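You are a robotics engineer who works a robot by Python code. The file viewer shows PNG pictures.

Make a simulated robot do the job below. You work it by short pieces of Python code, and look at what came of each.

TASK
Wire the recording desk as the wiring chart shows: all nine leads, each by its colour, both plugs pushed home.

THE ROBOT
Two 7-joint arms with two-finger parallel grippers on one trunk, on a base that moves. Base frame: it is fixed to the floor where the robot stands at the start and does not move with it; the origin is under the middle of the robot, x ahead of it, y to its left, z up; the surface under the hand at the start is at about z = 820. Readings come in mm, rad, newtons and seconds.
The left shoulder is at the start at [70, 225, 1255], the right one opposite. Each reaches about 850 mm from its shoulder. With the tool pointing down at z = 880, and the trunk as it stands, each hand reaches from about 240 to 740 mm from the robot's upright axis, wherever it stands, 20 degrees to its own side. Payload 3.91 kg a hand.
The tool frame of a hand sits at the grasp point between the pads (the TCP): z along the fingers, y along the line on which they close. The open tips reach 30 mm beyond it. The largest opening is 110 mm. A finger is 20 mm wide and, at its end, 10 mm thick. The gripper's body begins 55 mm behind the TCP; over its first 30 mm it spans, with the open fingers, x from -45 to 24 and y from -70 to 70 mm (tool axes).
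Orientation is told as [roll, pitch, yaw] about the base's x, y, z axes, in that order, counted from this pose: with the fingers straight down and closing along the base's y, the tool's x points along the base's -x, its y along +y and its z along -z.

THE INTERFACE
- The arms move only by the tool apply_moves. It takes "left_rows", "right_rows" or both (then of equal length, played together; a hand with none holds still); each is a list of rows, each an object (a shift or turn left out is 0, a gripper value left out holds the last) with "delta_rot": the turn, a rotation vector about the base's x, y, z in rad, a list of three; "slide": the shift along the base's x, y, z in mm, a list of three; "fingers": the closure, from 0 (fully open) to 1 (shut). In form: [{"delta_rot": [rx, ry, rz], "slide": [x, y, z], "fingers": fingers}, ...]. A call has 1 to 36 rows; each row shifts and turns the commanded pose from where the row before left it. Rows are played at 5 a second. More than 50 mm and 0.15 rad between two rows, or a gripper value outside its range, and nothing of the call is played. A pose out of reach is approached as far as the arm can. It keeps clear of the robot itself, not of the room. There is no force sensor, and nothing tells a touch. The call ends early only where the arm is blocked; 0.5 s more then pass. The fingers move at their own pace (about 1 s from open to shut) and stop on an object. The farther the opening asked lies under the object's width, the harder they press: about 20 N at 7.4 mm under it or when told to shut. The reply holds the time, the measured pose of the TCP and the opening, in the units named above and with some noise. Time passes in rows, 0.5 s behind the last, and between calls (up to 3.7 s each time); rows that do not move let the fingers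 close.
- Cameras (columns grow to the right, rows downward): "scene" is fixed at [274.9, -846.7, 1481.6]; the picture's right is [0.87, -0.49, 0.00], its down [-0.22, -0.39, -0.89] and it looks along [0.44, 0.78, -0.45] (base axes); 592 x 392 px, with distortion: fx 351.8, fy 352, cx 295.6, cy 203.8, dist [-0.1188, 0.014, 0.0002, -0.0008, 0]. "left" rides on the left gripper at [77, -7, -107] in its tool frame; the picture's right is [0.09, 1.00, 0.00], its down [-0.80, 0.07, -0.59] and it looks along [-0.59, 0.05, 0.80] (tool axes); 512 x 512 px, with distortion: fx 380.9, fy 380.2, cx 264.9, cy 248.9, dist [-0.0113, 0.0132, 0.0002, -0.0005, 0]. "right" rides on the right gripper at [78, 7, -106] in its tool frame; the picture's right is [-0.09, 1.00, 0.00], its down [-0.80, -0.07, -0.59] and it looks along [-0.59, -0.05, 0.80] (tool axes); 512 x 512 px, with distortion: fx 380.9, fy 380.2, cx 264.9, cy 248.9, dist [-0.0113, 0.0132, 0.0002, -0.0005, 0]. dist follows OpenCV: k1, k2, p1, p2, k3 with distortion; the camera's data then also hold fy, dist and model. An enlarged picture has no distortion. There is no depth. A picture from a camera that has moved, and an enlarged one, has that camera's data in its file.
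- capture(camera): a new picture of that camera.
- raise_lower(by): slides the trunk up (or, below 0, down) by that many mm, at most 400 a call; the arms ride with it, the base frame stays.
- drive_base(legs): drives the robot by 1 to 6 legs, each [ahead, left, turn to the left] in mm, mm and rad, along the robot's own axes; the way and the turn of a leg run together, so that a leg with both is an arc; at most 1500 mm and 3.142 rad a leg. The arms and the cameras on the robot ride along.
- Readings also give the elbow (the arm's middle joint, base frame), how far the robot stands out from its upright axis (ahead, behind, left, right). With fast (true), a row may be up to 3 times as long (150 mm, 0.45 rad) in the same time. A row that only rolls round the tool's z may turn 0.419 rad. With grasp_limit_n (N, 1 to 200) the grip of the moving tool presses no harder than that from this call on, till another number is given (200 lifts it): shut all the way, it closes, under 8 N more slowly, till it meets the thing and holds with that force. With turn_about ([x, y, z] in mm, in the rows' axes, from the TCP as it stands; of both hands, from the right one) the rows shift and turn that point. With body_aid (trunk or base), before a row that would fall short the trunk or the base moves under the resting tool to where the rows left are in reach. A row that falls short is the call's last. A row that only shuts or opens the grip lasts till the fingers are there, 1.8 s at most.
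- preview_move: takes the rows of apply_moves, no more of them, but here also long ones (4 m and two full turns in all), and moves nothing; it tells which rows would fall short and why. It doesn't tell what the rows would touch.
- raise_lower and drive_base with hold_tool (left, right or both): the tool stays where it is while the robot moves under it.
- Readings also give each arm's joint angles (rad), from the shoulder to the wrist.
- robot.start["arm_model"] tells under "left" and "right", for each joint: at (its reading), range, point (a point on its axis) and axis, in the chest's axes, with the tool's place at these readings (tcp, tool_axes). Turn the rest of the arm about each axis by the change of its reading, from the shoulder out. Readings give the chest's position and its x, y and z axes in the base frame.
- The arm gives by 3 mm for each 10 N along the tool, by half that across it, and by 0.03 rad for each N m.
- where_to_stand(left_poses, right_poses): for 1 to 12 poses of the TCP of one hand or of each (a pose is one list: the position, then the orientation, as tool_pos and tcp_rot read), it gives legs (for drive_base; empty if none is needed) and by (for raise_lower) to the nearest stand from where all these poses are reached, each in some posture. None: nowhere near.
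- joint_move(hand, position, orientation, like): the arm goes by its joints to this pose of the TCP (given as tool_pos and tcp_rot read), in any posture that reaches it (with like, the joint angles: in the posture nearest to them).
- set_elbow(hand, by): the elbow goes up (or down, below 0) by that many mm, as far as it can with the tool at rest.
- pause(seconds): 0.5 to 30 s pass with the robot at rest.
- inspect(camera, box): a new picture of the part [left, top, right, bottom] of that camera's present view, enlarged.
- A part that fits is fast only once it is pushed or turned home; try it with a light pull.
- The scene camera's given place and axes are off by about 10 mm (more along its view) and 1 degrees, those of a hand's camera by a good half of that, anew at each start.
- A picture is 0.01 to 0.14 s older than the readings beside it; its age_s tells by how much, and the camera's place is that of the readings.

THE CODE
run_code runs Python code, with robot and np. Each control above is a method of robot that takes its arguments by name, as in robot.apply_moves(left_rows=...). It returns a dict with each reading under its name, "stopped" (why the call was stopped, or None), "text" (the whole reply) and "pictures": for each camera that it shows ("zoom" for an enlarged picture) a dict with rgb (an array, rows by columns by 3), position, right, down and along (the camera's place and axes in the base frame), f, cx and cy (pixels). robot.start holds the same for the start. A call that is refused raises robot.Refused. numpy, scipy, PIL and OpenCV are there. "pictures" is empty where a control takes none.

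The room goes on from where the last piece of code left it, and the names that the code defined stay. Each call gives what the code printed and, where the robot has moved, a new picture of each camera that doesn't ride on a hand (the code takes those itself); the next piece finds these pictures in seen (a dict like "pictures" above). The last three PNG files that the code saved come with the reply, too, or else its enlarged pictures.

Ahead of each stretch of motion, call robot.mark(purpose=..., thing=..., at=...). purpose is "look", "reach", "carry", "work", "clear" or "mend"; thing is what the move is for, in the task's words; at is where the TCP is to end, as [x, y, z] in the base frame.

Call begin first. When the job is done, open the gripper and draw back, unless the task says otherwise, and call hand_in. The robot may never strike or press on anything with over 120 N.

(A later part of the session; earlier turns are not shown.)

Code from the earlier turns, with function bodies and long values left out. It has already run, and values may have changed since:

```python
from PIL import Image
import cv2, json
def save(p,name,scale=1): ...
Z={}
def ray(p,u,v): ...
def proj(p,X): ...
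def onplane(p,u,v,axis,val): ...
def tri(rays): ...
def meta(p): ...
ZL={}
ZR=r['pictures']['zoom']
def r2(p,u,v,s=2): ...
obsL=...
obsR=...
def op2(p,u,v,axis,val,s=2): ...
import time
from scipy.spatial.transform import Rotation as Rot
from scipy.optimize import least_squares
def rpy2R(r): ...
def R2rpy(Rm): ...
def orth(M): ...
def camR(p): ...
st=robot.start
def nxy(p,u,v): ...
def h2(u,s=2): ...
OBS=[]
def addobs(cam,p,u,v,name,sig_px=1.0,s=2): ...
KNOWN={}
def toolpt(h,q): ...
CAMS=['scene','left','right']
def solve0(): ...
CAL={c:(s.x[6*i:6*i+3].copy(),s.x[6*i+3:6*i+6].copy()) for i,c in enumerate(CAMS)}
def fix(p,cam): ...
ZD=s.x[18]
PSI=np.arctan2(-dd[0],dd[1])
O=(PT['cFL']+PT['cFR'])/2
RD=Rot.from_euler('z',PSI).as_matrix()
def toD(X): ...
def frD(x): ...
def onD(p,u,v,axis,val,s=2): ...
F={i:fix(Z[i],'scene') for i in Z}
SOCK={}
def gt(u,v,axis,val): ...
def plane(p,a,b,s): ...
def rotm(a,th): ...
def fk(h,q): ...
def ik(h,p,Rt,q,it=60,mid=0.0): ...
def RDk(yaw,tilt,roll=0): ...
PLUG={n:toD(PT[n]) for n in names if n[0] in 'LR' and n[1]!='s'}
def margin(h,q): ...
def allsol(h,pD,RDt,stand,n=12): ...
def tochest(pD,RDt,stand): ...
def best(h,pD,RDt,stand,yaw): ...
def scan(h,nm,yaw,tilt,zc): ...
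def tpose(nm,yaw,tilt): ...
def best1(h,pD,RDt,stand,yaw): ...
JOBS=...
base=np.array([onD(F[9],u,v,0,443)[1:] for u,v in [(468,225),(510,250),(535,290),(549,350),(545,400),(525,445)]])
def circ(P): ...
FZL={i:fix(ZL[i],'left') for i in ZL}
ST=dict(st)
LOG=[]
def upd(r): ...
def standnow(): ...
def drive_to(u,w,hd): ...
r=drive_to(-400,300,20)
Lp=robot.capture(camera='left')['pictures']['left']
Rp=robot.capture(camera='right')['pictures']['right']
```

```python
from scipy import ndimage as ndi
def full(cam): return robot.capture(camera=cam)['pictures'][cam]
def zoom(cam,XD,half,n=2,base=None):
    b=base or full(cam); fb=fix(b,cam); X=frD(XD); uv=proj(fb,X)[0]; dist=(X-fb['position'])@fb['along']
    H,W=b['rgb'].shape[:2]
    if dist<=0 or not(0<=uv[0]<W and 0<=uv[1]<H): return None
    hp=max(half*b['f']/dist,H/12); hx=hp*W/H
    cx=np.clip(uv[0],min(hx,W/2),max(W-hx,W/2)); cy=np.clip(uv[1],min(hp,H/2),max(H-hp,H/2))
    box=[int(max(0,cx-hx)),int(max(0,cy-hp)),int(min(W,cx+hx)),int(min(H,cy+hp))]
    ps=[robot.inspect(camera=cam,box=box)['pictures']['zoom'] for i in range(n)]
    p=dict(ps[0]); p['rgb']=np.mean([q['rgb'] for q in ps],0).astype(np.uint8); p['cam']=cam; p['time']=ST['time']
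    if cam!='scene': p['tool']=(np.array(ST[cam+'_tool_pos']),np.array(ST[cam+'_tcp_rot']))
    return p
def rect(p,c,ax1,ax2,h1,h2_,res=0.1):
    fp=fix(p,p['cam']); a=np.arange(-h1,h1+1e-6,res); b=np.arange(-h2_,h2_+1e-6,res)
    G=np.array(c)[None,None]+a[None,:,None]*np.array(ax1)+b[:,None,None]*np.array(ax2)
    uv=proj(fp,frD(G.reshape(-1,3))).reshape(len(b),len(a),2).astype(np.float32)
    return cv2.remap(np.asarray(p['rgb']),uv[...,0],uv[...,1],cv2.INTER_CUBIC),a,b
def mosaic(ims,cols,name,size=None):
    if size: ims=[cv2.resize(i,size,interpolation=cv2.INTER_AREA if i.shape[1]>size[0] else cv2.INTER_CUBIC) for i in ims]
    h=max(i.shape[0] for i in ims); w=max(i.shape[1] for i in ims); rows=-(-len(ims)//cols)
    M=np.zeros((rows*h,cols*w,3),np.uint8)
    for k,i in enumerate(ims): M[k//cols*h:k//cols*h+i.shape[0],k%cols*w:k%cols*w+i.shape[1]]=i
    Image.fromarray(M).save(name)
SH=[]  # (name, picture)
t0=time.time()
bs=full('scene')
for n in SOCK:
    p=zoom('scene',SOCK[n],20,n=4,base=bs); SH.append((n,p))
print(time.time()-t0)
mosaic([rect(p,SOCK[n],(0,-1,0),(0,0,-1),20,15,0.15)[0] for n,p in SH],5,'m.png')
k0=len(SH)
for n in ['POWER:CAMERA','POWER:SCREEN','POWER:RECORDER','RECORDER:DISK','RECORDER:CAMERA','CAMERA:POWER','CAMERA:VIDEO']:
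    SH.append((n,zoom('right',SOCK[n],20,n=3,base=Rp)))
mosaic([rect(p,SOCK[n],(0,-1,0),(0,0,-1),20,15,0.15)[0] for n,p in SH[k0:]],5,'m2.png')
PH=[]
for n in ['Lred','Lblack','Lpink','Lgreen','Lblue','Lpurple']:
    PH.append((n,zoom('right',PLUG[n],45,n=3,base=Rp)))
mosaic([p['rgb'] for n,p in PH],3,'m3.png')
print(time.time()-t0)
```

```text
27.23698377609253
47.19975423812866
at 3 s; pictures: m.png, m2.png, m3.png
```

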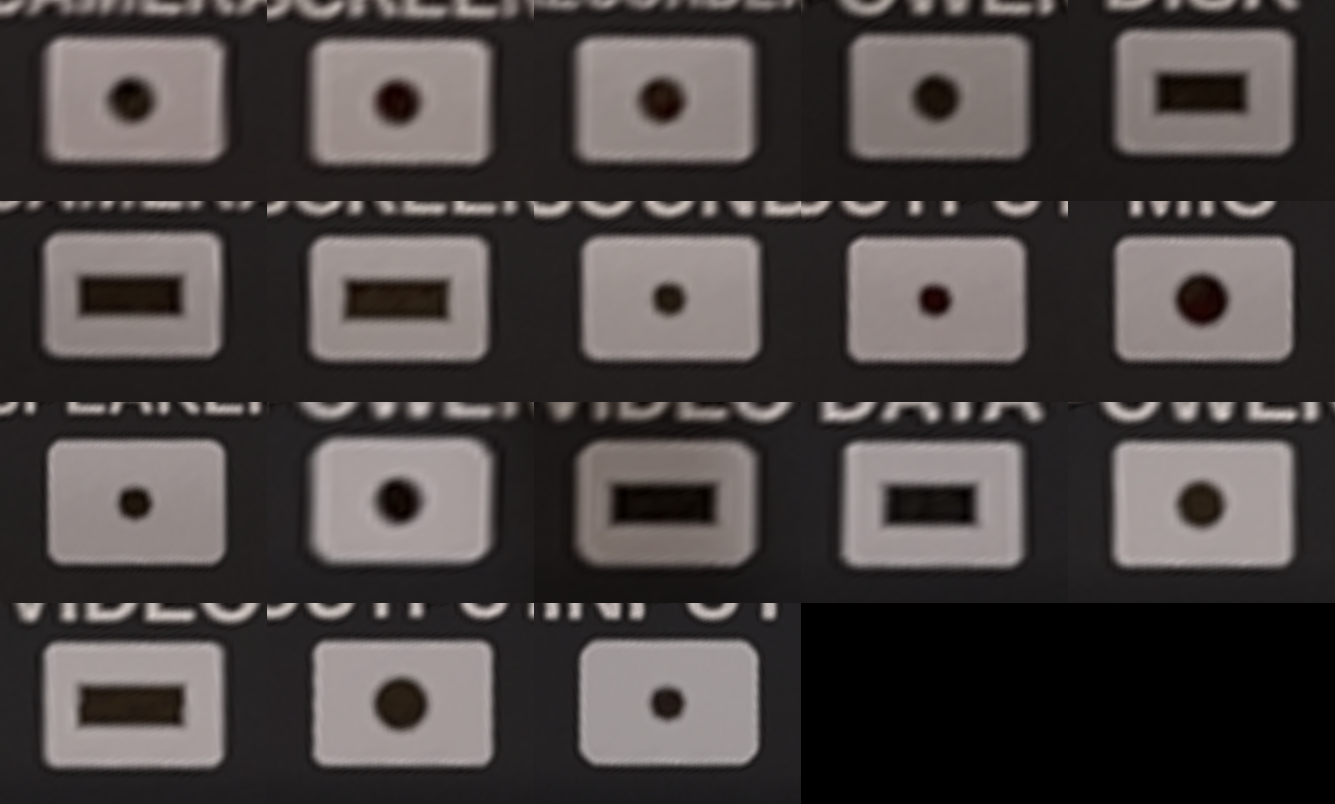

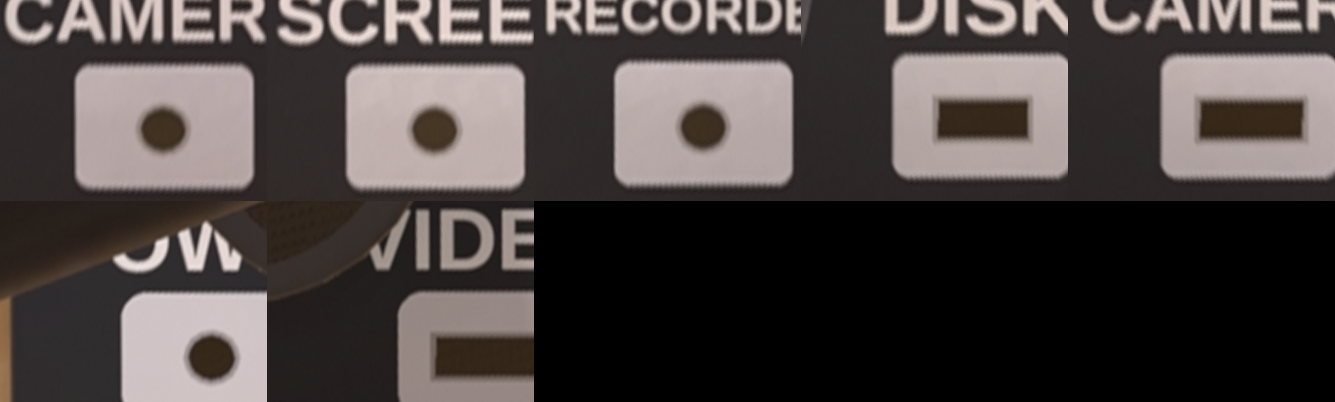

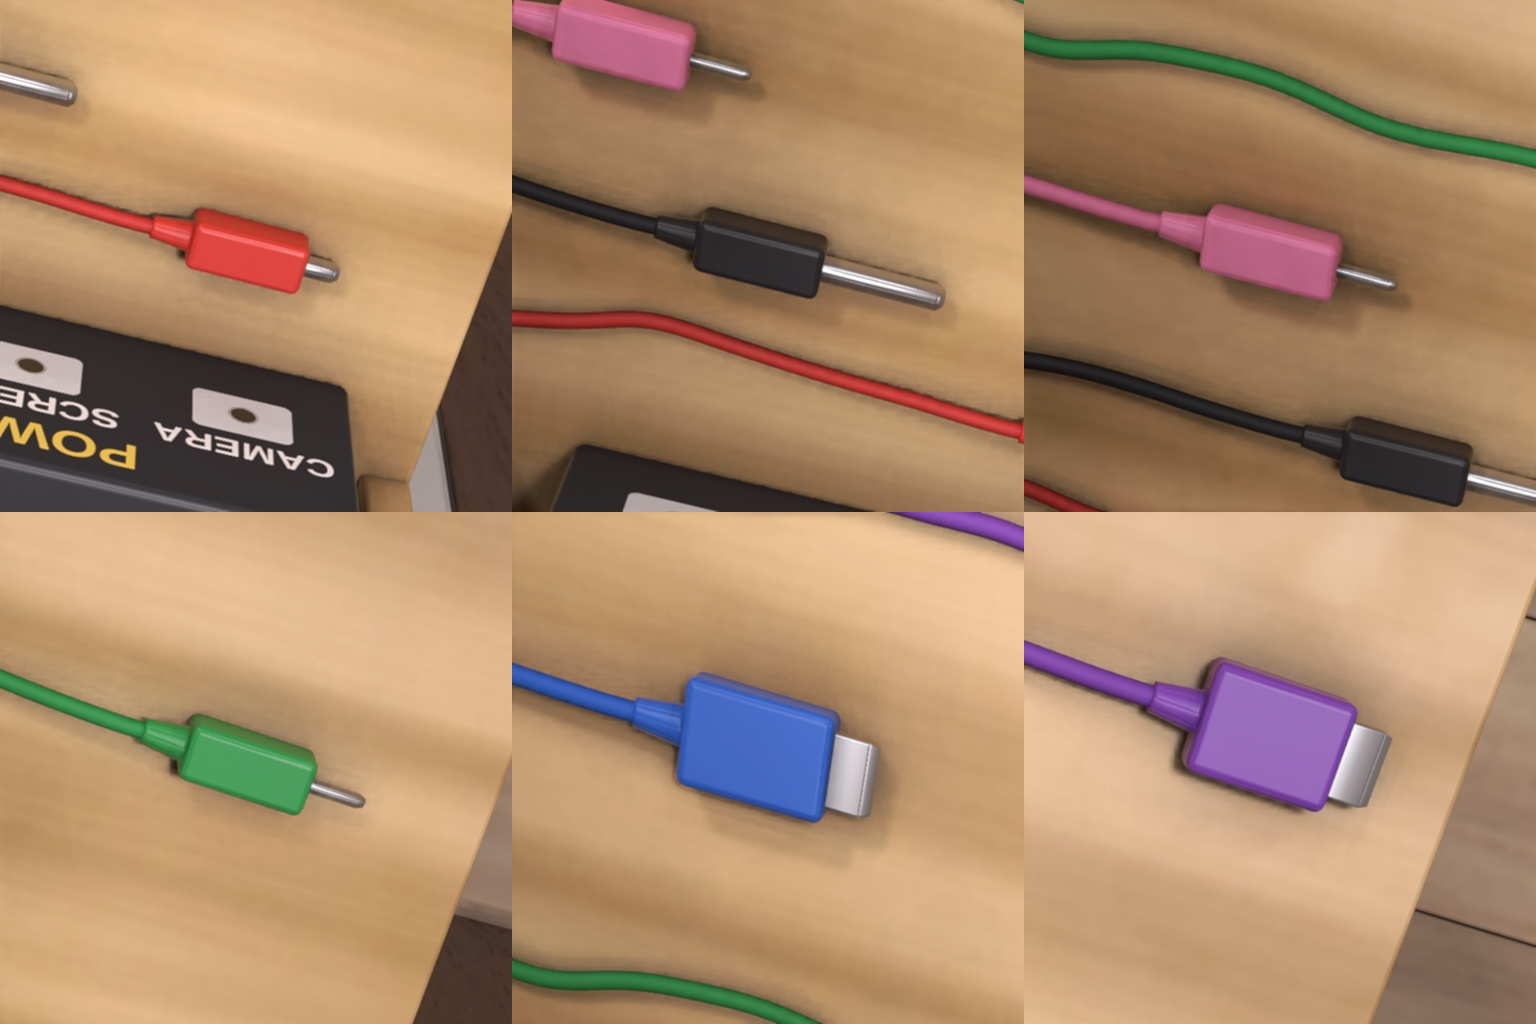

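```python
np.set_printoptions(precision=4)
for h,p in (('left',Lp),('right',Rp)):
    Rt=rpy2R(ST[h+'_tcp_rot']); t=np.array(ST[h+'_tool_pos'])
    print(h, Rt.T@(p['position']-t)); print(np.round(Rt.T@camR(p),4).tolist())
np.set_printoptions(precision=2)
def det_sock(p,n,win=(34,30),show=False):
    res=0.1; im,a,b=rect(p,SOCK[n],(0,-1,0),(0,0,-1),*win,res)
    g=ndi.gaussian_filter(im.astype(float).min(2),1.5)
    hi=np.percentile(g,96); lo=np.percentile(g,30); best=None
    for fr in (0.45,0.3):
        lab,k=ndi.label(ndi.binary_opening(g>lo+fr*(hi-lo),iterations=6))
        for i in range(1,k+1):
            m=ndi.binary_fill_holes(lab==i); A=m.sum()*res*res
            if 430<A<590:
                d=np.hypot(*(np.array(ndi.center_of_mass(m))-np.array(m.shape)/2))
                if best is None or d<best[0]: best=(d,m,lab==i)
        if best: break
    if best is None: return None
    m=best[1]; inner=ndi.binary_erosion(m,iterations=15); pl=np.median(g[best[2]&inner]); ring=ndi.binary_dilation(m,iterations=20)&~ndi.binary_dilation(m,iterations=10); bg=np.median(g[ring])
    m=ndi.binary_fill_holes((g>(pl+bg)/2)&ndi.binary_dilation(m,iterations=6)); m=ndi.binary_opening(m,iterations=6)
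    cy,cx=ndi.center_of_mass(m)
    hl=np.percentile(g[inner],2); hm=inner&(g<(pl+hl)/2)
    lab,k=ndi.label(hm)
    if k==0: return None
    hm=lab==1+np.argmax(ndi.sum(hm,lab,range(1,k+1))); hy,hx=ndi.center_of_mass(hm)
    f=lambda x,y: SOCK[n]+np.array([0,-(a[0]+x*res),-(b[0]+y*res)])
    ys,xs=np.nonzero(m)
    return dict(plate=f(cx,cy),hole=f(hx,hy),area=m.sum()*res*res,harea=hm.sum()*res*res,wh=(np.sqrt(12)*xs.std()*res,np.sqrt(12)*ys.std()*res))
def obs_from(p,name,XD,sig_mm):
    fp=fix(p,p['cam']); uv=proj(fp,frD(XD))[0]; dist=np.linalg.norm(frD(XD)-fp['position'])
    return dict(cam=p['cam'],t=np.array(p['position'],float),R=camR(p),xy=nxy(p,*uv),name=name,sig=sig_mm/dist,time=p['time'],tool=p.get('tool'))
OB2=[]
for n,p in SH:
    d=det_sock(p,n)
    if d is None: print(n,p['cam'],'none'); continue
    print(n,p['cam'],d['plate'],d['hole']-d['plate'],round(d['area']),round(d['harea'],1),np.array(d['wh']))
    OB2.append(obs_from(p,n,d['plate'],0.15))
```

```text
left [  77.5046   -3.8715 -107.915 ]
[[0.0867, -0.8008, -0.5926], [0.9962, 0.0695, 0.0519], [-0.0004, -0.5948, 0.8038]]
right [  78.4314    5.9853 -104.1494]
[[-0.0871, -0.801, -0.5922], [0.9962, -0.0698, -0.0522], [0.0005, -0.5945, 0.8041]]
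POWER:CAMERA scene [400.   384.92  28.48] [ 0.    0.5  -0.19] 490 33.8 [26.31 18.48]
POWER:SCREEN scene [400.   329.72  28.32] [ 0.    0.48 -0.22] 493 32.6 [26.38 18.51]
POWER:RECORDER scene [400.   274.33  28.23] [ 0.    0.48 -0.26] 492 33.8 [26.35 18.51]
RECORDER:POWER scene [400.   183.34  28.57] [ 0.    0.45 -0.3 ] 493 35.2 [26.46 18.46]
RECORDER:DISK scene [400.   122.73  28.54] [ 0.    0.46 -0.23] 491 77.8 [26.38 18.47]
RECORDER:CAMERA scene [400.    62.34  28.41] [ 0.    0.39 -0.21] 492 89.5 [26.38 18.5 ]
RECORDER:SCREEN scene [400.     1.93  28.24] [ 0.    0.37 -0.24] 492 89.5 [26.41 18.47]
RECORDER:SOUND scene [400.   -58.79  28.4 ] [ 0.    0.31 -0.23] 491 17.7 [26.38 18.45]
MIXER:OUTPUT scene [ 400.   -190.11   28.33] [ 0.    0.26 -0.21] 489 17.3 [26.34 18.45]
MIXER:MIC scene [ 400.   -271.12   28.19] [ 0.    0.32 -0.24] 490 45.3 [26.35 18.45]
MIXER:SPEAKER scene [ 400.   -351.79   28.12] [ 0.    0.23 -0.25] 491 18.0 [26.33 18.49]
CAMERA:POWER scene [443.   389.35 145.48] [ 0.    0.42 -0.14] 490 33.5 [26.24 18.37]
CAMERA:VIDEO scene [443.   328.4  145.08] [ 0.    0.58 -0.15] 494 91.0 [26.45 18.38]
DRIVE:DATA scene [443.   211.61 145.05] [ 0.    0.42 -0.12] 502 80.3 [26.71 18.66]
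SCREEN:POWER scene [443.    58.81 145.16] [ 0.    0.37 -0.12] 502 36.8 [26.71 18.66]
SCREEN:VIDEO scene [443.   -12.16 145.24] [ 0.    0.36 -0.16] 501 94.2 [26.7  18.64]
MICROPHONE:OUTPUT scene [ 443.   -185.5   145.21] [ 0.    0.29 -0.15] 500 48.1 [26.66 18.65]
SPEAKER:INPUT scene [ 443.   -343.47  145.34] [ 0.    0.22 -0.15] 494 19.1 [26.42 18.48]
POWER:CAMERA right [400.   380.5   24.36] [ 0.    0.17 -0.49] 492 35.7 [26.47 18.43]
POWER:SCREEN right [400.   324.54  24.49] [ 0.    0.12 -0.54] 491 36.2 [26.46 18.43]
POWER:RECORDER right [400.   268.62  24.58] [ 0.    0.03 -0.59] 492 36.3 [26.52 18.4 ]
RECORDER:DISK right [400.   116.09  24.9 ] [ 0.   -0.2  -0.56] 492 79.0 [26.49 18.4 ]
RECORDER:CAMERA right [400.    54.99  24.97] [ 0.   -0.16 -0.55] 491 90.7 [26.49 18.38]
CAMERA:POWER right [443.   377.62 137.  ] [ 0.    0.15 -0.3 ] 507 38.1 [26.79 18.62]
CAMERA:VIDEO right [443.   314.99 137.17] [ 0.    0.18 -0.31] 508 98.6 [26.92 18.6 ]
at 3 s; pictures: none, as the robot has not moved
```

```python
from scipy.spatial import ConvexHull
def colscore(im,col):
    im=ndi.gaussian_filter(im.astype(float),(0.7,0.7,0))+1; r,g,b=im[...,0],im[...,1],im[...,2]
    return {'red':0.52*r-g,'orange':np.minimum(0.36*r-b,0.66*r-g),'yellow':0.45*g-b,'green':g-1.05*r,'blue':b-1.15*r,'purple':b-1.15*g,'pink':np.minimum(b-0.95*g,r-1.2*g),'white':np.minimum(b-0.8*r,g-70),'black':np.minimum(b-0.78*r,95-r)}[col]
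DIM={'red':[30,14,13],'orange':[30,14,13],'yellow':[30,14,13],'green':[30,13,13],'pink':[30,13,13],'black':[30,14,13],'blue':[30,21,12],'purple':[30,21,12],'white':[30,20,12]}
_sp=np.array([[np.cos(a)*np.cos(e),np.sin(a)*np.cos(e),np.sin(e)] for e in np.linspace(-np.pi/2,np.pi/2,7) for a in np.linspace(0,2*np.pi,12,endpoint=False)])
def boxpts(dim,rr=1.5):
    h=np.array(dim)/2-rr
    return np.concatenate([_sp*rr+h*[a,b,c] for a in(-1,1) for b in(-1,1) for c in(-1,1)])
def sdf(mask): return ndi.distance_transform_edt(~mask)-ndi.distance_transform_edt(mask)+np.where(mask,0.5,-0.5)
def plugmask(p,col,X):
    fp=fix(p,p['cam']); uv=proj(fp,frD(X))[0]; m=colscore(p['rgb'],col)>0
    sc=p['f']/np.linalg.norm(frD(X)-fp['position'])
    m=ndi.binary_fill_holes(ndi.binary_closing(m,iterations=2))
    k=max(1,int(4.2*sc)); core=cv2.morphologyEx(m.astype(np.uint8),cv2.MORPH_OPEN,cv2.getStructuringElement(cv2.MORPH_ELLIPSE,(2*k+1,2*k+1)))>0
    lab,n=ndi.label(core)
    if n==0: return None,None,sc
    cs=np.array(ndi.center_of_mass(core,lab,range(1,n+1)))[:,::-1]; i=np.argmin(np.linalg.norm(cs-uv,axis=1))
    return m,cs[i],sc
def contour(fp,c,Rb,dim,N=120):
    P=boxpts(dim); uv=proj(fp,frD(P@Rb.T+c)); hv=ConvexHull(uv).vertices; Q=uv[np.r_[hv,hv[0]]]
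    d=np.r_[0,np.cumsum(np.linalg.norm(np.diff(Q,axis=0),axis=1))]; t=np.linspace(0,d[-1],N,endpoint=False)
    return Q,d,t
def hullsamples(fp,c,Rb,dim,N=140):
    P=boxpts(dim); uv=proj(fp,frD(P@Rb.T+c)); hv=ConvexHull(uv).vertices; hv=np.r_[hv,hv[0]]; Q=uv[hv]
    d=np.r_[0,np.cumsum(np.linalg.norm(np.diff(Q,axis=0),axis=1))]; t=np.linspace(0,d[-1],N,endpoint=False)
    return np.stack([np.interp(t,d,P[hv,k]) for k in range(3)],1)/np.array(dim)
def det_plug(p,n,yaw0=None,fitdim=False,X=None):
    col=n[1:]; dim=np.array(DIM[col],float); X=PLUG[n] if X is None else X; fp=fix(p,p['cam'])
    m,uv,sc=plugmask(p,col,X)
    if m is None: return None
    c=onD(fp,*uv,2,dim[2]/2,1); D=sdf(m)
    def run(y0):
        x=np.r_[c[:2],y0,dim[:2]]
        for it in range(3):
            Rb=rotm([0,0,1],x[2]); dm=np.r_[x[3:5],dim[2]]
            Sx=hullsamples(fp,np.r_[x[:2],dim[2]/2],Rb,dm)
            def f(y):
                y=y if fitdim else np.r_[y,dim[:2]]
                uv=proj(fp,frD((Sx*np.r_[y[3:5],dim[2]])@rotm([0,0,1],y[2]).T+np.r_[y[:2],dim[2]/2]))
                return ndi.map_coordinates(D,uv[:,::-1].T,order=1,mode='nearest')/sc
            so=least_squares(f,x if fitdim else x[:3],loss='cauchy',f_scale=1.0 if it==0 else 0.35,x_scale=[1,1,.05,1,1][:5 if fitdim else 3],diff_step=None); x=so.x if fitdim else np.r_[so.x,dim[:2]]
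        return so.cost,x,Sx,so.fun
    y0=np.radians(yaw0 if yaw0 is not None else PYAW.get(n,90 if n[0]=='L' else -90))
    cost,x,Sx,fun=min((run(y0+d) for d in (0,-.35,.35)),key=lambda a:a[0])
    im=p['rgb'].copy(); uv=proj(fp,frD((Sx*np.r_[x[3:5],dim[2]])@rotm([0,0,1],x[2]).T+np.r_[x[:2],dim[2]/2]))
    for q in uv: cv2.circle(im,(int(round(q[0])),int(round(q[1]))),1,(0,255,255),-1)
    return dict(c=np.r_[x[:2],dim[2]/2],yaw=np.degrees(x[2]),dim=x[3:5],med=np.median(np.abs(fun)),im=im)
PYAW={}
for i in ZL: ZL[i].update(cam='left',time=0.0,tool=(np.array(st['left_tool_pos']),np.array(st['left_tcp_rot'])))
ZR.update(cam='right',time=0.0,tool=(np.array(st['right_tool_pos']),np.array(st['right_tcp_rot'])))
PH0=[('L'+k,ZL[a[0]]) for k,(a,b) in obsL.items() if k[0]!='s']+[('R'+k,ZR) for k in obsR]
PHS=[(n,zoom('scene',PLUG[n],40,n=3,base=bs)) for n in PLUG]
ims=[]
for n,p in PH+PH0+PHS:
    d=det_plug(p,n,fitdim=True); print(n,p['cam'],d['c'],round(d['yaw'],1),d['dim'],round(d['med'],2))
    uv=proj(fix(p,p['cam']),frD(d['c']))[0]; k=int(26*p['f']/np.linalg.norm(frD(d['c'])-p['position']))
    ims.append(cv2.getRectSubPix(d['im'],(2*k,2*k),(float(uv[0]),float(uv[1]))))
mosaic(ims,8,'m.png',(190,190))
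```

```text
Lred right [363.11 371.42   6.5 ] 89.4 [29.8  11.98] 0.07
Lblack right [335.65 275.57   6.5 ] 90.2 [29.18  7.8 ] 0.06
Lpink right [293.23 236.89   6.5 ] 90.2 [29.87 12.42] 0.07
Lgreen right [263.2  374.54   6.5 ] 87.4 [29.96 12.33] 0.07
Lblue right [206.73 222.72   6.  ] 90.0 [29.42 19.63] 0.06
Lpurple right [159.63 391.62   6.  ] 89.3 [29.28 19.77] 0.07
Lorange left [ 31.37 374.03   6.5 ] 90.3 [29.89 12.05] 0.13
Lwhite left [ 67.08 261.87   6.  ] 90.0 [29.69 19.7 ] 0.15
Lyellow left [109.99 282.47   6.5 ] 90.0 [29.37 12.18] 0.14
Lpurple left [160.29 394.88   6.  ] 88.8 [30.57 19.73] 0.15
Lblue left [207.14 225.66   6.  ] 89.6 [29.16 19.37] 0.15
Lgreen left [264.18 377.77   6.5 ] 86.9 [30.18 11.82] 0.15
Lpink left [293.83 239.95   6.5 ] 89.8 [30.07 11.93] 0.16
Lblack left [337.32 278.32   6.5 ] 88.2 [28.58  4.19] 0.14
Lred left [364.46 374.55   6.5 ] 88.8 [29.98 11.25] 0.16
Rorange right [  34.9  -239.93    6.5 ] -89.7 [29.73 12.42] 0.14
Rwhite right [  64.81 -352.96    6.  ] -90.1 [29.83 19.69] 0.17
Ryellow right [ 110.66 -331.47    6.5 ] -90.7 [29.73 12.64] 0.19
Rpurple right [ 148.05 -219.95    6.  ] -91.0 [30.36 19.63] 0.17
Rblue right [ 205.88 -389.25    6.  ] -89.7 [30.63 19.25] 0.2
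Rgreen right [ 232.98 -235.82    6.5 ] -92.6 [30.17 11.87] 0.17
Rpink right [ 293.88 -374.53    6.5 ] -90.0 [30.58 12.13] 0.2
Lblack scene [206.51 225.4    6.5 ] 90.7 [32.04 18.45] 0.19
Lblue scene [207.35 226.52   6.  ] 89.4 [30.1  19.03] 0.14
Lgreen scene [264.01 377.24   6.5 ] 88.6 [29.25 11.65] 0.2
Lorange scene [ 30.96 373.48   6.5 ] 92.2 [28.56 11.93] 0.22
Lpink scene [293.54 239.2    6.5 ] 91.3 [29.2  11.41] 0.23
Lpurple scene [160.15 395.55   6.  ] 88.8 [29.72 19.04] 0.17
Lred scene [363.49 372.93   6.5 ] 91.3 [29.38 11.07] 0.19
Lwhite scene [ 67.59 264.03   6.  ] 89.7 [28.21 18.36] 0.17
Lyellow scene [109.4  281.42   6.5 ] 91.3 [28.87 11.82] 0.2
Rblue scene [ 205.9  -387.08    6.  ] -90.1 [27.2  19.48] 0.12
Rgreen scene [ 233.25 -235.71    6.5 ] -92.4 [29.59 11.74] 0.13
Rorange scene [  34.41 -239.63    6.5 ] -89.2 [29.89 12.53] 0.14
Rpink scene [ 293.88 -374.64    6.5 ] -89.8 [29.74 11.42] 0.11
Rpurple scene [ 148.38 -216.71    6.  ] -91.4 [25.43 19.72] 0.15
Rwhite scene [  64.64 -351.68    6.  ] -90.6 [29.58 19.33] 0.12
Ryellow scene [ 110.08 -331.77    6.5 ] -90.0 [30.09 12.17] 0.13
Rblack scene [ 338.05 -339.21    6.5 ] -90.2 [11.89 -2.06] 0.12
Rred scene [ 355.98 -240.1     6.5 ] -90.2 [29.46 11.12] 0.14
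at 3 s; pictures: m.png
```

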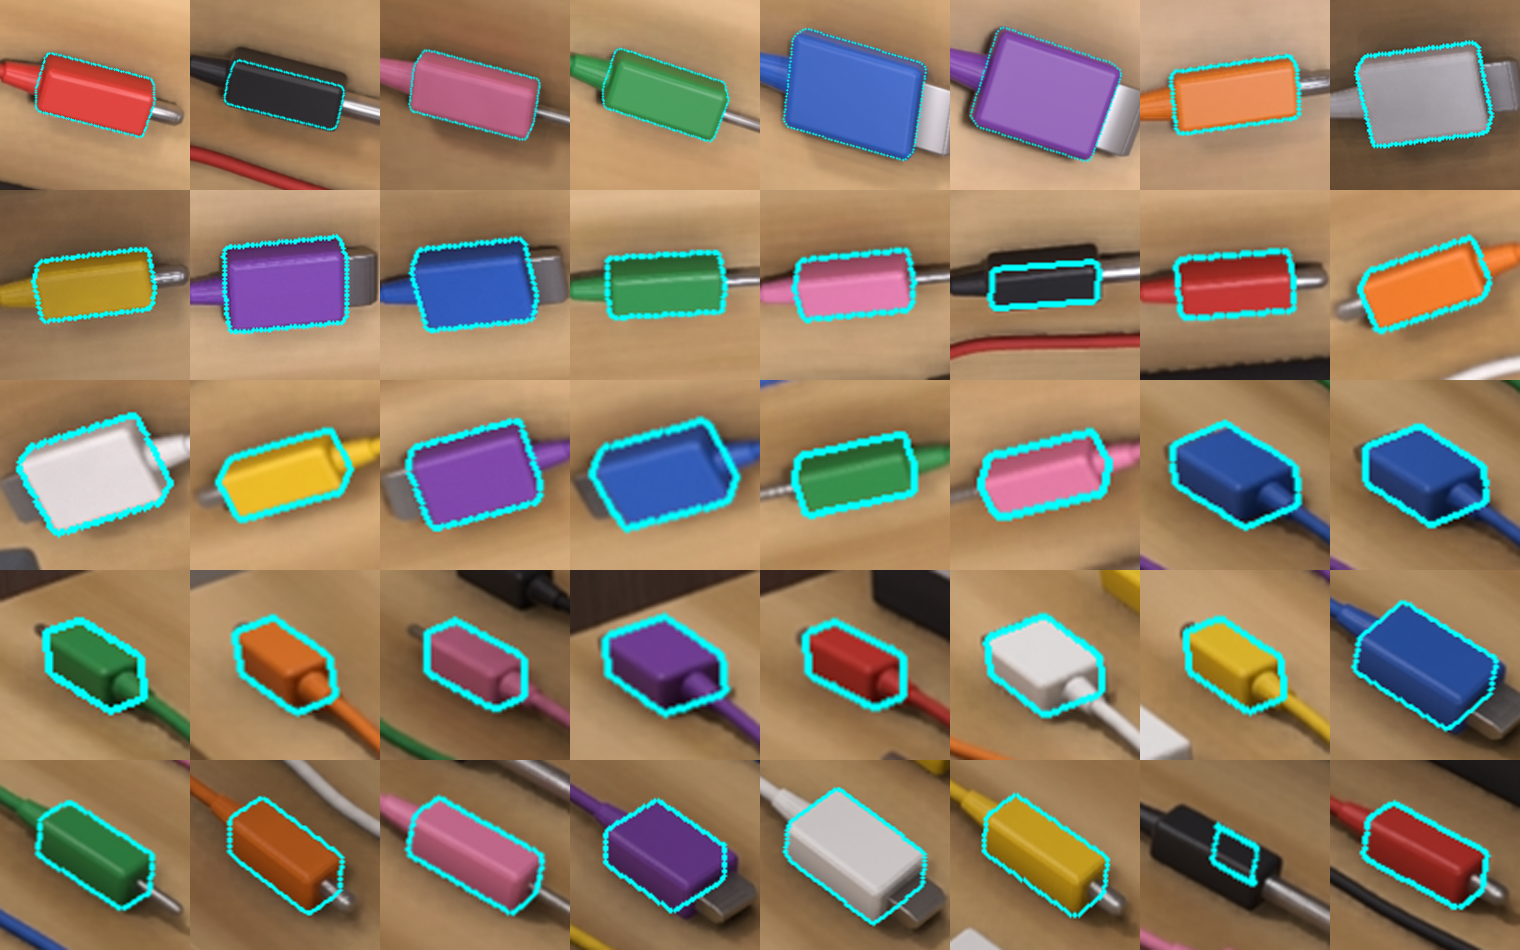

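```python
_cs=colscore
def colscore(im,col):
    if col=='black':
        r=ndi.gaussian_filter(im[...,0].astype(float),0.7); return 0.5*(np.percentile(r,70)+np.percentile(r,2))-8-r
    return _cs(im,col)
for c in DIM: DIM[c]=[30,19.8,12] if c in('blue','purple','white') else [30,12.6,12]
for n,p in PH+PH0+PHS:
    d=det_plug(p,n)
    if np.linalg.norm(d['c']-PLUG[n])>8: print('bad',n,p['cam'],d['c']); continue
    if p['cam']!='scene' or n not in PYAW: PYAW[n]=d['yaw']
    OB2.append(obs_from(p,n,d['c'],0.6 if p['cam']=='scene' else 0.3))
for n,uv in (('POWER:CAMERA',(836,847)),('POWER:SCREEN',(634,863))):
    d=det_sock(ZL[1],n,win=(20,16))
    if d: print(n,d); OB2.append(obs_from(ZL[1],n,d['plate'],0.25))
FING=[dict(o,known=KNOWN[o['name']]) for o in OBS if o['name'] in KNOWN]
LOWER=[n for n in SOCK if SOCK[n][2]<80]
from scipy.sparse import lil_matrix
POSE_SIG=(0.5,0.0008)
DELTA={}
def BA(verbose=True,fing_w=0.5):
    global CAL,O,PSI,RD,ZD,BAS,DELTA
    names=sorted({o['name'] for o in OB2}); views=sorted({(o['cam'],o['time']) for o in OB2 if o['cam']!='scene'})
    ni={n:i for i,n in enumerate(names)}; vi={v:i for i,v in enumerate(views)}
    P0=np.array([SOCK[n] if n in SOCK else PLUG0[n] for n in names]); nP=len(names); nV=len(views)
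    ci=np.array([CAMS.index(o['cam']) for o in OB2]); pi=np.array([ni[o['name']] for o in OB2]); vv=np.array([vi.get((o['cam'],o['time']),nV) for o in OB2])
    T=np.array([o['t'] for o in OB2]); Rr=np.array([o['R'] for o in OB2]); XY=np.array([o['xy'] for o in OB2]); SG=np.array([o['sig'] for o in OB2])
    isS=np.array([n in SOCK for n in names]); isL=np.array([n in LOWER for n in names])
    def res(x):
        cal=x[:18].reshape(3,6); zd,dpsi,uL,uU,zL,zU=x[18:24]; P=x[24:24+3*nP].reshape(-1,3); V=np.vstack([x[24+3*nP:].reshape(-1,6),np.zeros(6)])
        dR=Rot.from_rotvec(cal[:,3:]).as_matrix(); vR=Rot.from_rotvec(V[:,3:]).as_matrix()
        c=np.einsum('nji,nj->ni',Rr,frD(P)[pi]-T-V[vv,:3]); c=np.einsum('nji,nj->ni',vR[vv],c)-cal[ci,:3]; c=np.einsum('nji,nj->ni',dR[ci],c)
        r=[((c[:,:2]/c[:,2:]-XY)/SG[:,None]).ravel()]
        for o in FING:
            i=CAMS.index(o['cam']); c=dR[i].T@(o['R'].T@(o['known']-o['t'])-cal[i,:3]); r.append((c[:2]/c[2]-o['xy'])/o['sig']*fing_w)
        r.append((cal/np.array([[10,10,15,.017,.017,.017],[6]*3+[.01]*3,[6]*3+[.01]*3])).ravel())
        r.append((V[:-1]/np.r_[[POSE_SIG[0]]*3,[POSE_SIG[1]]*3]).ravel())
        r.append((P[~isS,2]-zd-6)/0.15)
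        r.append((P[isS,0]+dpsi*P[isS,1]-np.where(isL,uL,uU)[isS])/0.4); r.append((P[isS,2]-np.where(isL,zL,zU)[isS])/0.15)
        return np.concatenate(r)
    x0=np.r_[np.ravel([np.r_[CAL[c][0],CAL[c][1]] for c in CAMS]),0,0,400,443,28,145,P0.ravel(),np.zeros(6*nV)]
    so=least_squares(res,x0,x_scale='jac',loss='soft_l1',f_scale=2.0); BAS=so
    sd=np.sqrt(np.diag(np.linalg.inv(so.jac.T@so.jac))); x=so.x
    CAL={c:(x[6*i:6*i+3].copy(),x[6*i+3:6*i+6].copy()) for i,c in enumerate(CAMS)}
    PB=frD(x[24:24+3*nP].reshape(-1,3)); oldP={n:frD(v) for n,v in PLUG.items()}; old0={n:frD(v) for n,v in PLUG0.items()}
    O=O+RD@[x[20]-400,0,x[18]]; ZD=O[2]; PSI+=x[19]; RD=Rot.from_euler('z',PSI).as_matrix()
    for n in PLUG: PLUG[n]=toD(oldP[n])
    for n in PLUG0: PLUG0[n]=toD(old0[n])
    for n,X in zip(names,PB):
        if n in SOCK: SOCK[n]=toD(X)
        else:
            PLUG0[n]=toD(X)
            if n in PLUG and n not in MOVED: PLUG[n]=toD(X)
    DELTA={v:x[24+3*nP+6*i:30+3*nP+6*i] for i,v in enumerate(views)}
    if verbose:
        for i,c in enumerate(CAMS): print(c,x[6*i:6*i+3],np.degrees(x[6*i+3:6*i+6]),'+-',sd[6*i:6*i+3],np.degrees(sd[6*i+3:6*i+6]))
        print('ZD %.2f+-%.2f psi %.3f+-%.3f uU %.2f zL %.2f zU %.2f'%(ZD,sd[18],np.degrees(PSI),np.degrees(sd[19]),x[21]-x[20]+400,x[22]-x[18],x[23]-x[18]),'O',O,'sd uL',sd[20].round(2),'rms',np.sqrt(np.mean(so.fun[:2*len(OB2)]**2)).round(2),len(OB2))
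        e=np.linalg.norm(so.fun[:2*len(OB2)].reshape(-1,2),axis=1); print('worst',[(OB2[i]['name'],OB2[i]['cam'],OB2[i]['time'],round(float(e[i]),1)) for i in np.argsort(-e)[:4]])
PLUG0={n:v.copy() for n,v in PLUG.items()}; MOVED=set()
BA()
print(DELTA)
for n in SOCK: print(n,SOCK[n])
for n in PLUG: print(n,PLUG[n],round(PYAW.get(n,0),1))
```

```text
POWER:CAMERA {'plate': array([400.  , 382.54,  28.65]), 'hole': array([400.  , 382.63,  28.41]), 'area': np.float64(491.28000000000003), 'harea': np.float64(33.620000000000005), 'wh': (np.float64(26.4134868240635), np.float64(18.440483836483804))}
POWER:SCREEN {'plate': array([400.  , 327.39,  27.82]), 'hole': array([400.  , 326.92,  28.09]), 'area': np.float64(460.6600000000001), 'harea': np.float64(34.85), 'wh': (np.float64(26.163395584150717), np.float64(17.56774970289907))}
scene [-3.19  8.8  19.13] [-0.62 -0.15  0.09] +- [2.37 1.64 2.91] [0.07 0.11 0.12]
left [6.62 1.82 4.12] [ 0.02 -0.07 -0.29] +- [1.13 1.05 1.28] [0.18 0.22 0.16]
right [-3.74  7.67  5.52] [-0.35 -0.28 -0.05] +- [0.93 0.97 1.25] [0.18 0.2  0.13]
ZD 818.42+-1.71 psi 12.222+-0.158 uU 434.80 zL 29.70 zU 149.70 O [549.04 -48.35 818.42] sd uL 2.2 rms 0.29 67
worst [('POWER:SCREEN', 'left', 0.0, 1.2), ('CAMERA:POWER', 'scene', 2.6, 1.0), ('POWER:CAMERA', 'left', 0.0, 0.9), ('POWER:SCREEN', 'right', 2.6, 0.8)]
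{('left', 0.0): array([-0.03, -0.07, -0.02,  0.  , -0.  , -0.  ]), ('right', 0.0): array([ 0.01, -0.  , -0.03,  0.  ,  0.  , -0.  ]), ('right', 2.6): array([ 0.04,  0.07,  0.13, -0.  , -0.  , -0.  ])}
POWER:CAMERA [399.99 381.17  29.72]
POWER:SCREEN [399.93 326.24  29.67]
POWER:RECORDER [399.91 271.14  29.69]
RECORDER:POWER [400.14 181.26  29.73]
RECORDER:DISK [400.07 121.11  29.72]
RECORDER:CAMERA [400.02  61.13  29.71]
RECORDER:SCREEN [399.92   1.14  29.69]
RECORDER:SOUND [400.07 -58.89  29.72]
MIXER:OUTPUT [ 400.05 -188.94   29.71]
MIXER:MIC [ 399.96 -269.17   29.7 ]
MIXER:SPEAKER [ 399.92 -348.98   29.69]
CAMERA:POWER [434.89 376.06 149.77]
CAMERA:VIDEO [434.83 315.87 149.66]
DRIVE:DATA [434.66 200.82 149.67]
SCREEN:POWER [434.76  50.75 149.69]
SCREEN:VIDEO [434.82 -18.9  149.71]
MICROPHONE:OUTPUT [ 434.77 -189.09  149.69]
SPEAKER:INPUT [ 434.89 -343.96  149.72]
Lblack [337.59 277.54   5.98] 89.7
Lblue [210.82 224.83   6.02] 90.0
Lgreen [267.15 376.24   6.01] 87.0
Lorange [ 35.98 372.17   5.99] 90.2
Lpink [297.08 239.11   6.01] 89.7
Lpurple [163.76 392.95   6.  ] 88.6
Lred [366.64 373.11   5.99] 89.0
Lwhite [ 71.57 260.84   6.02] 90.1
Lyellow [114.31 281.12   5.98] 90.0
Rblue [ 209.9  -384.69    6.01] -89.8
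Rgreen [ 237.42 -232.81    6.  ] -92.6
Rorange [  40.25 -237.2     5.99] -89.7
Rpink [ 297.67 -370.54    6.  ] -90.0
Rpurple [ 152.64 -216.95    6.01] -90.8
Rwhite [  69.84 -349.05    6.02] -90.0
Ryellow [ 115.62 -328.1     5.98] -90.5
Rblack [ 336.85 -332.81    6.  ] -90.3
Rred [ 359.2  -236.85    6.  ] -91.0
at 3 s; pictures: none, as the robot has not moved
```

```python
F={i:fix(Z[i],'scene') for i in Z}
print('tops',onD(F[0],546,553,0,400),onD(F[0],334,456,0,400),onD(F[1],603,623,0,400),onD(F[2],748,603,0,400))
cam_b=onD(F[0],538,397,0,435); zs=cam_b[2]; print('upper bottom',cam_b,onD(F[2],806,455,0,435))
print('shelf front',onD(F[2],815,478,2,zs),onD(F[0],386,352,2,zs))
base=np.array([onD(F[9],u,v,0,435)[1:] for u,v in [(468,225),(510,250),(535,290),(549,350),(545,400),(525,445)]]); print(circ(base))
for uu in (390,395,400): print(uu,circ(np.array([onD(F[9],u,v,0,uu)[1:] for u,v in [(338,262),(375,285),(400,330),(413,395),(408,450),(385,488),(350,496)]])))
print('screen',[onD(F[1],u,v,0,uu) for uu in (435,450) for u,v in [(340,222),(680,345),(712,75)]])
print('knobs',[onD(F[2],u,v,2,77) for u,v in [(372,398),(513,463),(670,535)]])
print('speaker cone',onD(F[2],742,205,1,-344))
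print('desk corners',onD(F[3],29,373,2,0),onD(F[5],750,748,2,0))
r=robot.inspect(camera='scene',box=[322,125,390,200]); Z[11]=r['pictures']['zoom']; save(Z[11],'z11.png',2)
```

```text
tops [400.   239.25  75.78] [400.   405.8   74.67] [400.   -99.55  75.51] [ 400.   -397.5    73.51]
upper bottom [435.   284.68 133.37] [ 435.   -393.51  132.39]
shelf front [ 418.67 -405.28  133.37] [418.71 383.31 133.37]
(array([345.48, 230.49]), np.float64(26.361273950296166))
390 (array([338.49, 232.84]), np.float64(26.747413483251936))
395 (array([344.88, 230.32]), np.float64(26.910392333049177))
400 (array([351.27, 227.8 ]), np.float64(27.073371182833156))
screen [array([435.  , 103.82, 199.79]), array([ 435.  , -100.12,  200.65]), array([ 435.  , -101.75,  321.76]), array([450.  , 117.93, 192.05]), array([450.  , -89.55, 192.92]), array([450.  , -91.2 , 316.13])]
knobs [array([ 417.98, -190.34,   77.  ]), array([ 417.63, -270.42,   77.  ]), array([ 417.56, -350.76,   77.  ])]
speaker cone [ 434.15 -344.    234.53]
desk corners [  4.92 433.44   0.  ] [   6.2  -433.92    0.  ]
at 3 s; pictures: z11.png
```

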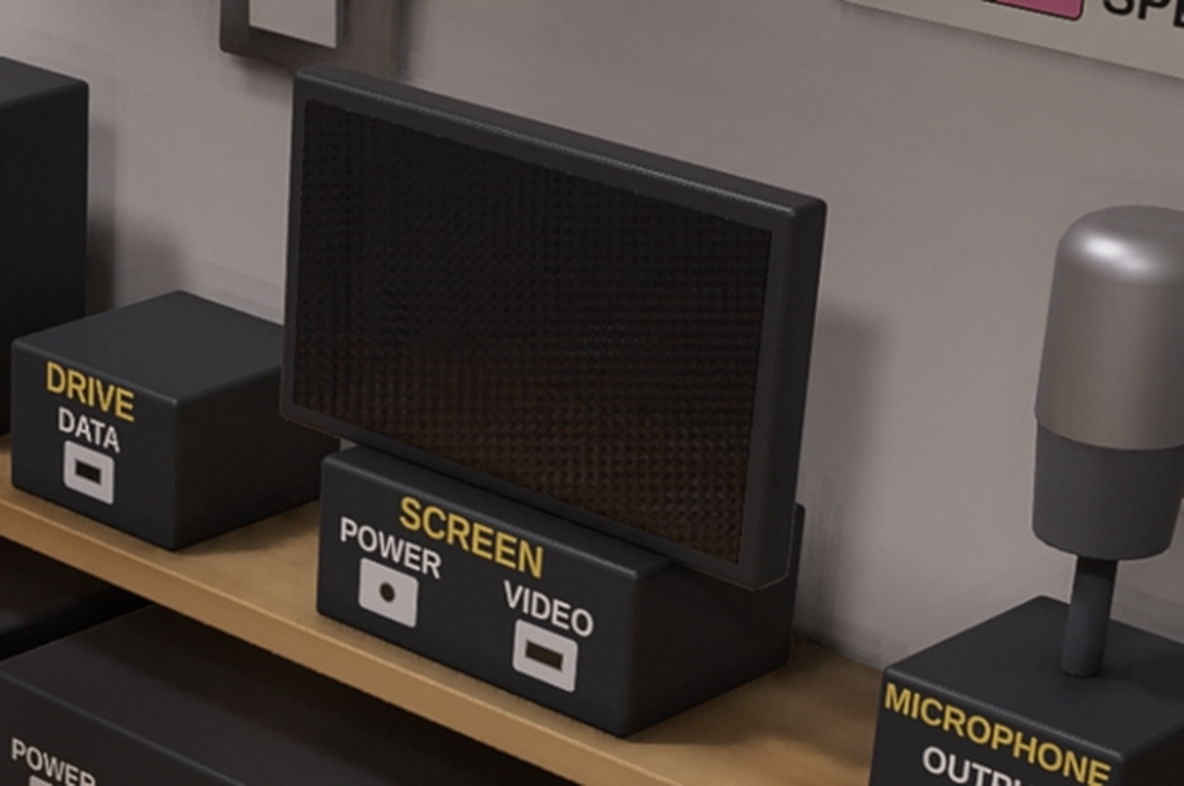

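```python
def gridbox(x,y,z,step=5):
    g=[np.linspace(a,b,max(2,int(abs(b-a)/step)+1)) for a,b in (x,y,z)]
    G=np.stack(np.meshgrid(*g,indexing='ij'),-1); m=np.ones(G.shape[:3],bool); m[1:-1,1:-1,1:-1]=False
    return G[m]
def sph(c,r,n=80):
    i=np.arange(n)+.5; ph=np.arccos(1-2*i/n); th=np.pi*(1+5**.5)*i
    return np.array(c)+r*np.c_[np.cos(th)*np.sin(ph),np.sin(th)*np.sin(ph),np.cos(ph)]
BODY=np.concatenate([gridbox((-25,25),(-56,56),(-77,-55)),gridbox((-25,25),(-52,52),(-104,-77)),gridbox((-45,-25),(-22,22),(-105,-66)),gridbox((-30,30),(-30,30),(-160,-104),10),sph((0,0,-190),52),sph((87,0,-126),24),sph((77,0,-107),12)])
def fingers(gap):
    g=gap/2; f=np.concatenate([gridbox((-10,10),(g,g+10),(7,30),2.5),gridbox((-11,11),(g,g+15),(-55,7),5)]); return np.concatenate([f,f*[1,-1,1]])
OBST={'desk':((5,560),(-436,436),(-30,0)),'power':((400,540),(238,407),(0,76)),'rec':((400,540),(-100,222),(0,76)),'mixer':((400,540),(-399,-139),(0,75)),'knobs':((409,427),(-360,-180),(75,92)),
'shelf':((418,560),(-436,436),(114,133)),'sideL':((418,560),(416,436),(0,133)),'sideR':((418,560),(-436,-416),(0,133)),'cam':((435,530),(284,407),(133,266)),'lens':((394,435),(318,373),(203,258)),'drive':((435,530),(157,245),(133,192)),'scrb':((435,530),(-55,87),(133,190)),'scr':((448,475),(-92,120),(190,320)),'micb':((435,530),(-232,-146),(133,190)),'mic':((450,500),(-215,-165),(190,330)),'spk':((431,530),(-395,-293),(133,285)),'pole':((225,285),(-515,-465),(-800,900)),'wall':((555,600),(-2000,2000),(-800,1500)),'wshelf':((345,560),(-450,450),(660,900))}
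def clearance(pD,Rt,gap,skip=()):
    out={}
    for part,Q in (('body',BODY),('fing',fingers(gap))):
        X=Q@Rt.T+pD
        for k,b in OBST.items():
            if k in skip: continue
            b=np.array(b,float); d=np.maximum(b[:,0]-X,X-b[:,1]); dd=np.linalg.norm(np.maximum(d,0),axis=1)+np.minimum(d.max(1),0)
            out[part+':'+k]=round(float(dd.min()),1)
    return sorted(out.items(),key=lambda a:a[1])
def grasp_pose(c,yaw,tilt,roll=0,gap=24,low=1.5,fwd=1.0):
    Rt=RDk(yaw,tilt,roll); ax=np.array([np.cos(np.radians(yaw)),np.sin(np.radians(yaw)),0]); side=np.array([-ax[1],ax[0],0])
    zmin=(fingers(gap)@Rt.T)[:,2].min()-30*Rt[2,2]
    tip=np.array([c[0],c[1],0])+fwd*ax+[0,0,low-zmin]
    tip-=side*(tip[2]-c[2])*np.tan(np.radians(roll))
    return tip-30*Rt[:,2],Rt
for yaw,tilt,roll in [(89,20,0),(79,20,-5),(79,20,5),(77,22,-5),(75,25,-5),(82,18,-6),(70,25,0)]:
    pD,Rt=grasp_pose(PLUG['Lred'],yaw,tilt,roll); print(yaw,tilt,roll,(pD+30*Rt[:,2]),clearance(pD,Rt,26)[:5])
for t in (18,20,25,30):
    Rt=RDk(0,t); print('ins',t,clearance(SOCK['POWER:CAMERA']-[14,0,-1]-30*Rt[:,2],Rt,13)[:4])
for t in (35,40,45):
    Rt=RDk(0,t); print('ins up',t,clearance(SOCK['CAMERA:POWER']-[14,0,-2]-30*Rt[:,2],Rt,13)[:4],clearance(SOCK['CAMERA:VIDEO']-[14,0,-2]-30*Rt[:,2],Rt,32)[:3])
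r=drive_to(-303,380,20)
print({k:ST[k] for k in ('right_tool_pos','left_tool_pos','robot x, y, heading','chest position')})
```

```text
89 20 0 [366.66 374.11   4.92] [('body:lens', -7.3), ('body:shelf', -0.4), ('body:power', 0.2), ('fing:desk', 1.5), ('fing:power', 5.3)]
79 20 -5 [366.76 374.1    6.82] [('fing:desk', 1.4), ('body:power', 6.3), ('body:shelf', 7.5), ('fing:power', 7.6), ('body:lens', 9.9)]
79 20 5 [366.91 374.07   6.82] [('body:lens', -10.9), ('body:shelf', -6.8), ('body:power', -3.0), ('fing:desk', 1.4), ('fing:power', 2.4)]
77 22 -5 [366.77 374.1    7.15] [('fing:desk', 1.4), ('body:power', 5.2), ('fing:power', 7.9), ('body:shelf', 9.0), ('body:lens', 15.8)]
75 25 -5 [366.76 374.11   7.63] [('fing:desk', 1.4), ('body:power', 2.7), ('fing:power', 8.4), ('body:shelf', 11.1), ('body:lens', 22.9)]
82 18 -6 [366.69 374.11   6.87] [('fing:desk', 1.4), ('body:shelf', 7.7), ('fing:power', 7.9), ('body:power', 8.8), ('body:lens', 8.9)]
70 25 0 [366.99 374.05   5.73] [('body:power', -1.1), ('fing:desk', 1.5), ('body:shelf', 6.2), ('fing:power', 6.6), ('body:lens', 15.9)]
ins 18 [('fing:power', 4.5), ('body:shelf', 19.1), ('body:sideL', 23.0), ('body:lens', 25.8)]
ins 20 [('fing:power', 4.6), ('body:shelf', 22.8), ('body:sideL', 26.2), ('fing:desk', 27.3)]
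ins 25 [('fing:power', 4.9), ('fing:desk', 26.5), ('fing:sideL', 29.4), ('body:shelf', 32.0)]
ins 30 [('fing:power', 5.4), ('fing:desk', 25.7), ('fing:sideL', 29.7), ('body:shelf', 41.2)]
ins up 35 [('body:lens', -4.6), ('fing:lens', -2.0), ('fing:cam', 5.9), ('fing:shelf', 14.1)] [('body:lens', -4.5), ('fing:lens', -1.9), ('fing:cam', 6.0)]
ins up 40 [('body:lens', 0.3), ('fing:lens', 2.7), ('fing:cam', 6.4), ('fing:shelf', 13.2)] [('body:lens', 0.4), ('fing:lens', 2.8), ('fing:cam', 6.5)]
ins up 45 [('fing:lens', 6.3), ('fing:cam', 7.0), ('body:lens', 9.2), ('fing:shelf', 12.4)] [('fing:lens', 6.5), ('fing:cam', 7.1), ('body:lens', 9.2)]
stand [-298.34  382.48   20.09 1254.6 ]
{'right_tool_pos': [736.3, 403.1, 1238.7], 'left_tool_pos': [444.9, 761.8, 1186.5], 'robot x, y, heading': [176.5, 262.3, 0.564], 'chest position': [181.2, 265.7, 1254.6]}
at 5 s; pictures: scene
```

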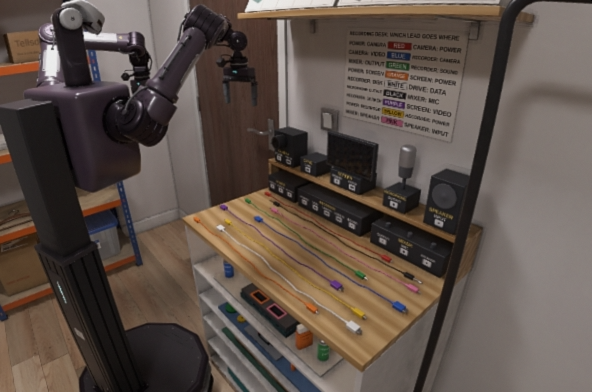

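```python
from scipy.interpolate import CubicSpline, PchipInterpolator
from scipy.spatial.transform import RotationSpline, Slerp
def visible(cam,b,XD,marg=12):
    fb=fix(b,cam); X=frD(XD); c=(X-fb['position'])@camR(fb)
    if c[2]<40: return False
    u,v=proj(fb,X)[0]
    if cam=='scene': return 0<u<592 and 0<v<392
    lim=(300+ (u/512)*30) if cam=='left' else (300-(u/512)*28)
    return marg<u<512-marg and marg<v<lim-marg
DONE=set()
def survey(cam,socks=None,plugs=None,n=2,show=None,maxd=800):
    b=full(cam); ims=[]; out=[]
    for nm in (socks if socks is not None else [k for k in SOCK if k not in DONE]):
        dist=np.linalg.norm(frD(SOCK[nm])-b['position'])
        if not visible(cam,b,SOCK[nm]) or dist>maxd: continue
        dv=(toD(b['position'])-SOCK[nm])/dist
        if -dv[0]<0.25: continue
        p=zoom(cam,SOCK[nm],24,n=n,base=b); d=det_sock(p,nm,win=(22,17))
        if d is None or abs(d['wh'][0]-26.4)>0.6 or abs(d['wh'][1]-18.45)>0.45 or np.linalg.norm(d['hole']-d['plate'])>1.5: out.append((nm,None)); continue
        OB2.append(obs_from(p,nm,d['plate'],0.1+dist/5000)); out.append((nm,(d['plate']-SOCK[nm])[1:].round(2).tolist()))
    for nm in (plugs if plugs is not None else [k for k in PLUG if k not in MOVED]):
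        dist=np.linalg.norm(frD(PLUG[nm])-b['position'])
        if not visible(cam,b,PLUG[nm]) or dist>maxd: continue
        p=zoom(cam,PLUG[nm],32,n=n,base=b); d=det_plug(p,nm)
        if d is None or d['med']>0.3 or np.linalg.norm(d['c']-PLUG[nm])>7: out.append((nm,None)); continue
        OB2.append(obs_from(p,nm,d['c'],0.25+dist/5000)); out.append((nm,(d['c']-PLUG[nm])[:2].round(2).tolist(),round(float(d['yaw']),1))); ims.append(d['im'])
    print(cam,out)
    if show and ims: mosaic(ims,4,show,(380,380))
    return b
MOUNT={'left':None,'right':None}
def meas(h): return toD(ST[h+'_tool_pos']),RD.T@rpy2R(ST[h+'_tcp_rot'])
def mkrows(start,wps,vmax=42,wmax=0.125,nmin=3,n=None,ramp=0.3):
    ps=np.array([start[0]]+[w[0] for w in wps]); Rs=Rot.from_matrix(np.array([start[1]]+[w[1] for w in wps]))
    seg=np.maximum(np.linalg.norm(np.diff(ps,axis=0),axis=1)/vmax,(Rs[1:]*Rs[:-1].inv()).magnitude()/wmax)+1e-6
    t=np.r_[0,np.cumsum(seg)]
    fp=CubicSpline(t,ps,bc_type='natural') if len(t)>2 else (lambda x: ps[0]+np.outer(x/t[-1],ps[1]-ps[0]))
    fr=Slerp(t,Rs)
    N=n or max(nmin,int(np.ceil(t[-1]/(1-ramp*0.9))))
    while True:
        k=(np.arange(N)+.5)/N; v=np.minimum(1,np.minimum(k,1-k)/ramp); s_=np.r_[0,np.cumsum(v)]; s_=np.clip(s_/s_[-1]*t[-1],0,t[-1])
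        P=fp(s_); Q=fr(s_); dP=np.diff(P,axis=0); dR=(Q[1:]*Q[:-1].inv()).as_rotvec()
        if n or (np.linalg.norm(dP,axis=1).max()<49 and np.linalg.norm(dR,axis=1).max()<0.147): break
        N+=1
    rows=[dict(slide=[float(x) for x in RD@a],delta_rot=[float(x) for x in RD@b]) for a,b in zip(dP,dR)]
    return rows,P,Q.as_matrix()
def gapval(g): return float(np.clip(1-g/110,0,1))
def pathclear(P,Q,gap,skip=()):
    w=[(clearance(p,q,gap,skip)[0],i) for i,(p,q) in enumerate(zip(P,Q))]; return min(w,key=lambda a:a[0][1])
Rp2=survey('right'); BA()
G=grasp_pose(PLUG['Lred'],80,20,-6)
pre=(G[0]+[-28,-10,60],G[1])
rows,P,Q=mkrows(meas('right'),[pre]); print(len(rows),pathclear(P,Q,26))
rows2,P2,Q2=mkrows(pre,[G])
ins=(SOCK['POWER:CAMERA']-[14,0,-1]-30*RDk(0,20)[:,2],RDk(0,20))
rows3,P3,Q3=mkrows(G,[(ins[0]-[45,0,0],ins[1])]); rows4,_,_=mkrows((ins[0]-[45,0,0],ins[1]),[ins])
print(len(rows+rows2+rows3+rows4))
print(robot.preview_move(right_rows=rows+rows2+rows3+rows4)['text'])
```

```text
right [('POWER:CAMERA', [-0.44, -1.65]), ('POWER:SCREEN', [-0.69, -1.3]), ('POWER:RECORDER', [-0.64, -1.01]), ('RECORDER:POWER', [-1.18, -1.55]), ('RECORDER:DISK', [-0.91, -1.15]), ('CAMERA:POWER', None), ('CAMERA:VIDEO', None), ('DRIVE:DATA', [-0.51, -0.71]), ('Lblack', None), ('Lgreen', [-0.23, -0.48], 87.4), ('Lpink', [-0.24, -0.31], 90.4), ('Lred', [-0.46, -0.43], 89.5)]
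scene [-3.44  8.77 19.34] [-0.63 -0.14  0.12] +- [2.07 1.56 2.47] [0.06 0.09 0.1 ]
left [6.79 1.88 4.07] [ 0.05 -0.15 -0.27] +- [1.08 1.04 1.27] [0.16 0.18 0.14]
right [-3.54  7.86  5.53] [-0.29 -0.33 -0.03] +- [0.86 0.85 1.24] [0.14 0.15 0.1 ]
ZD 818.64+-1.55 psi 12.201+-0.128 uU 434.97 zL 29.74 zU 149.52 O [548.17 -48.54 818.64] sd uL 1.68 rms 0.28 76
worst [('POWER:SCREEN', 'left', 0.0, 1.4), ('CAMERA:POWER', 'scene', 2.6, 1.1), ('POWER:CAMERA', 'left', 0.0, 0.9), ('POWER:RECORDER', 'scene', 2.6, 0.8)]
13 (('body:lens', 15.9), 10)
35
every row is in reach
at 5 s; pictures: scene, 221_zoom.png, 222_zoom.png, 223_zoom.png
```

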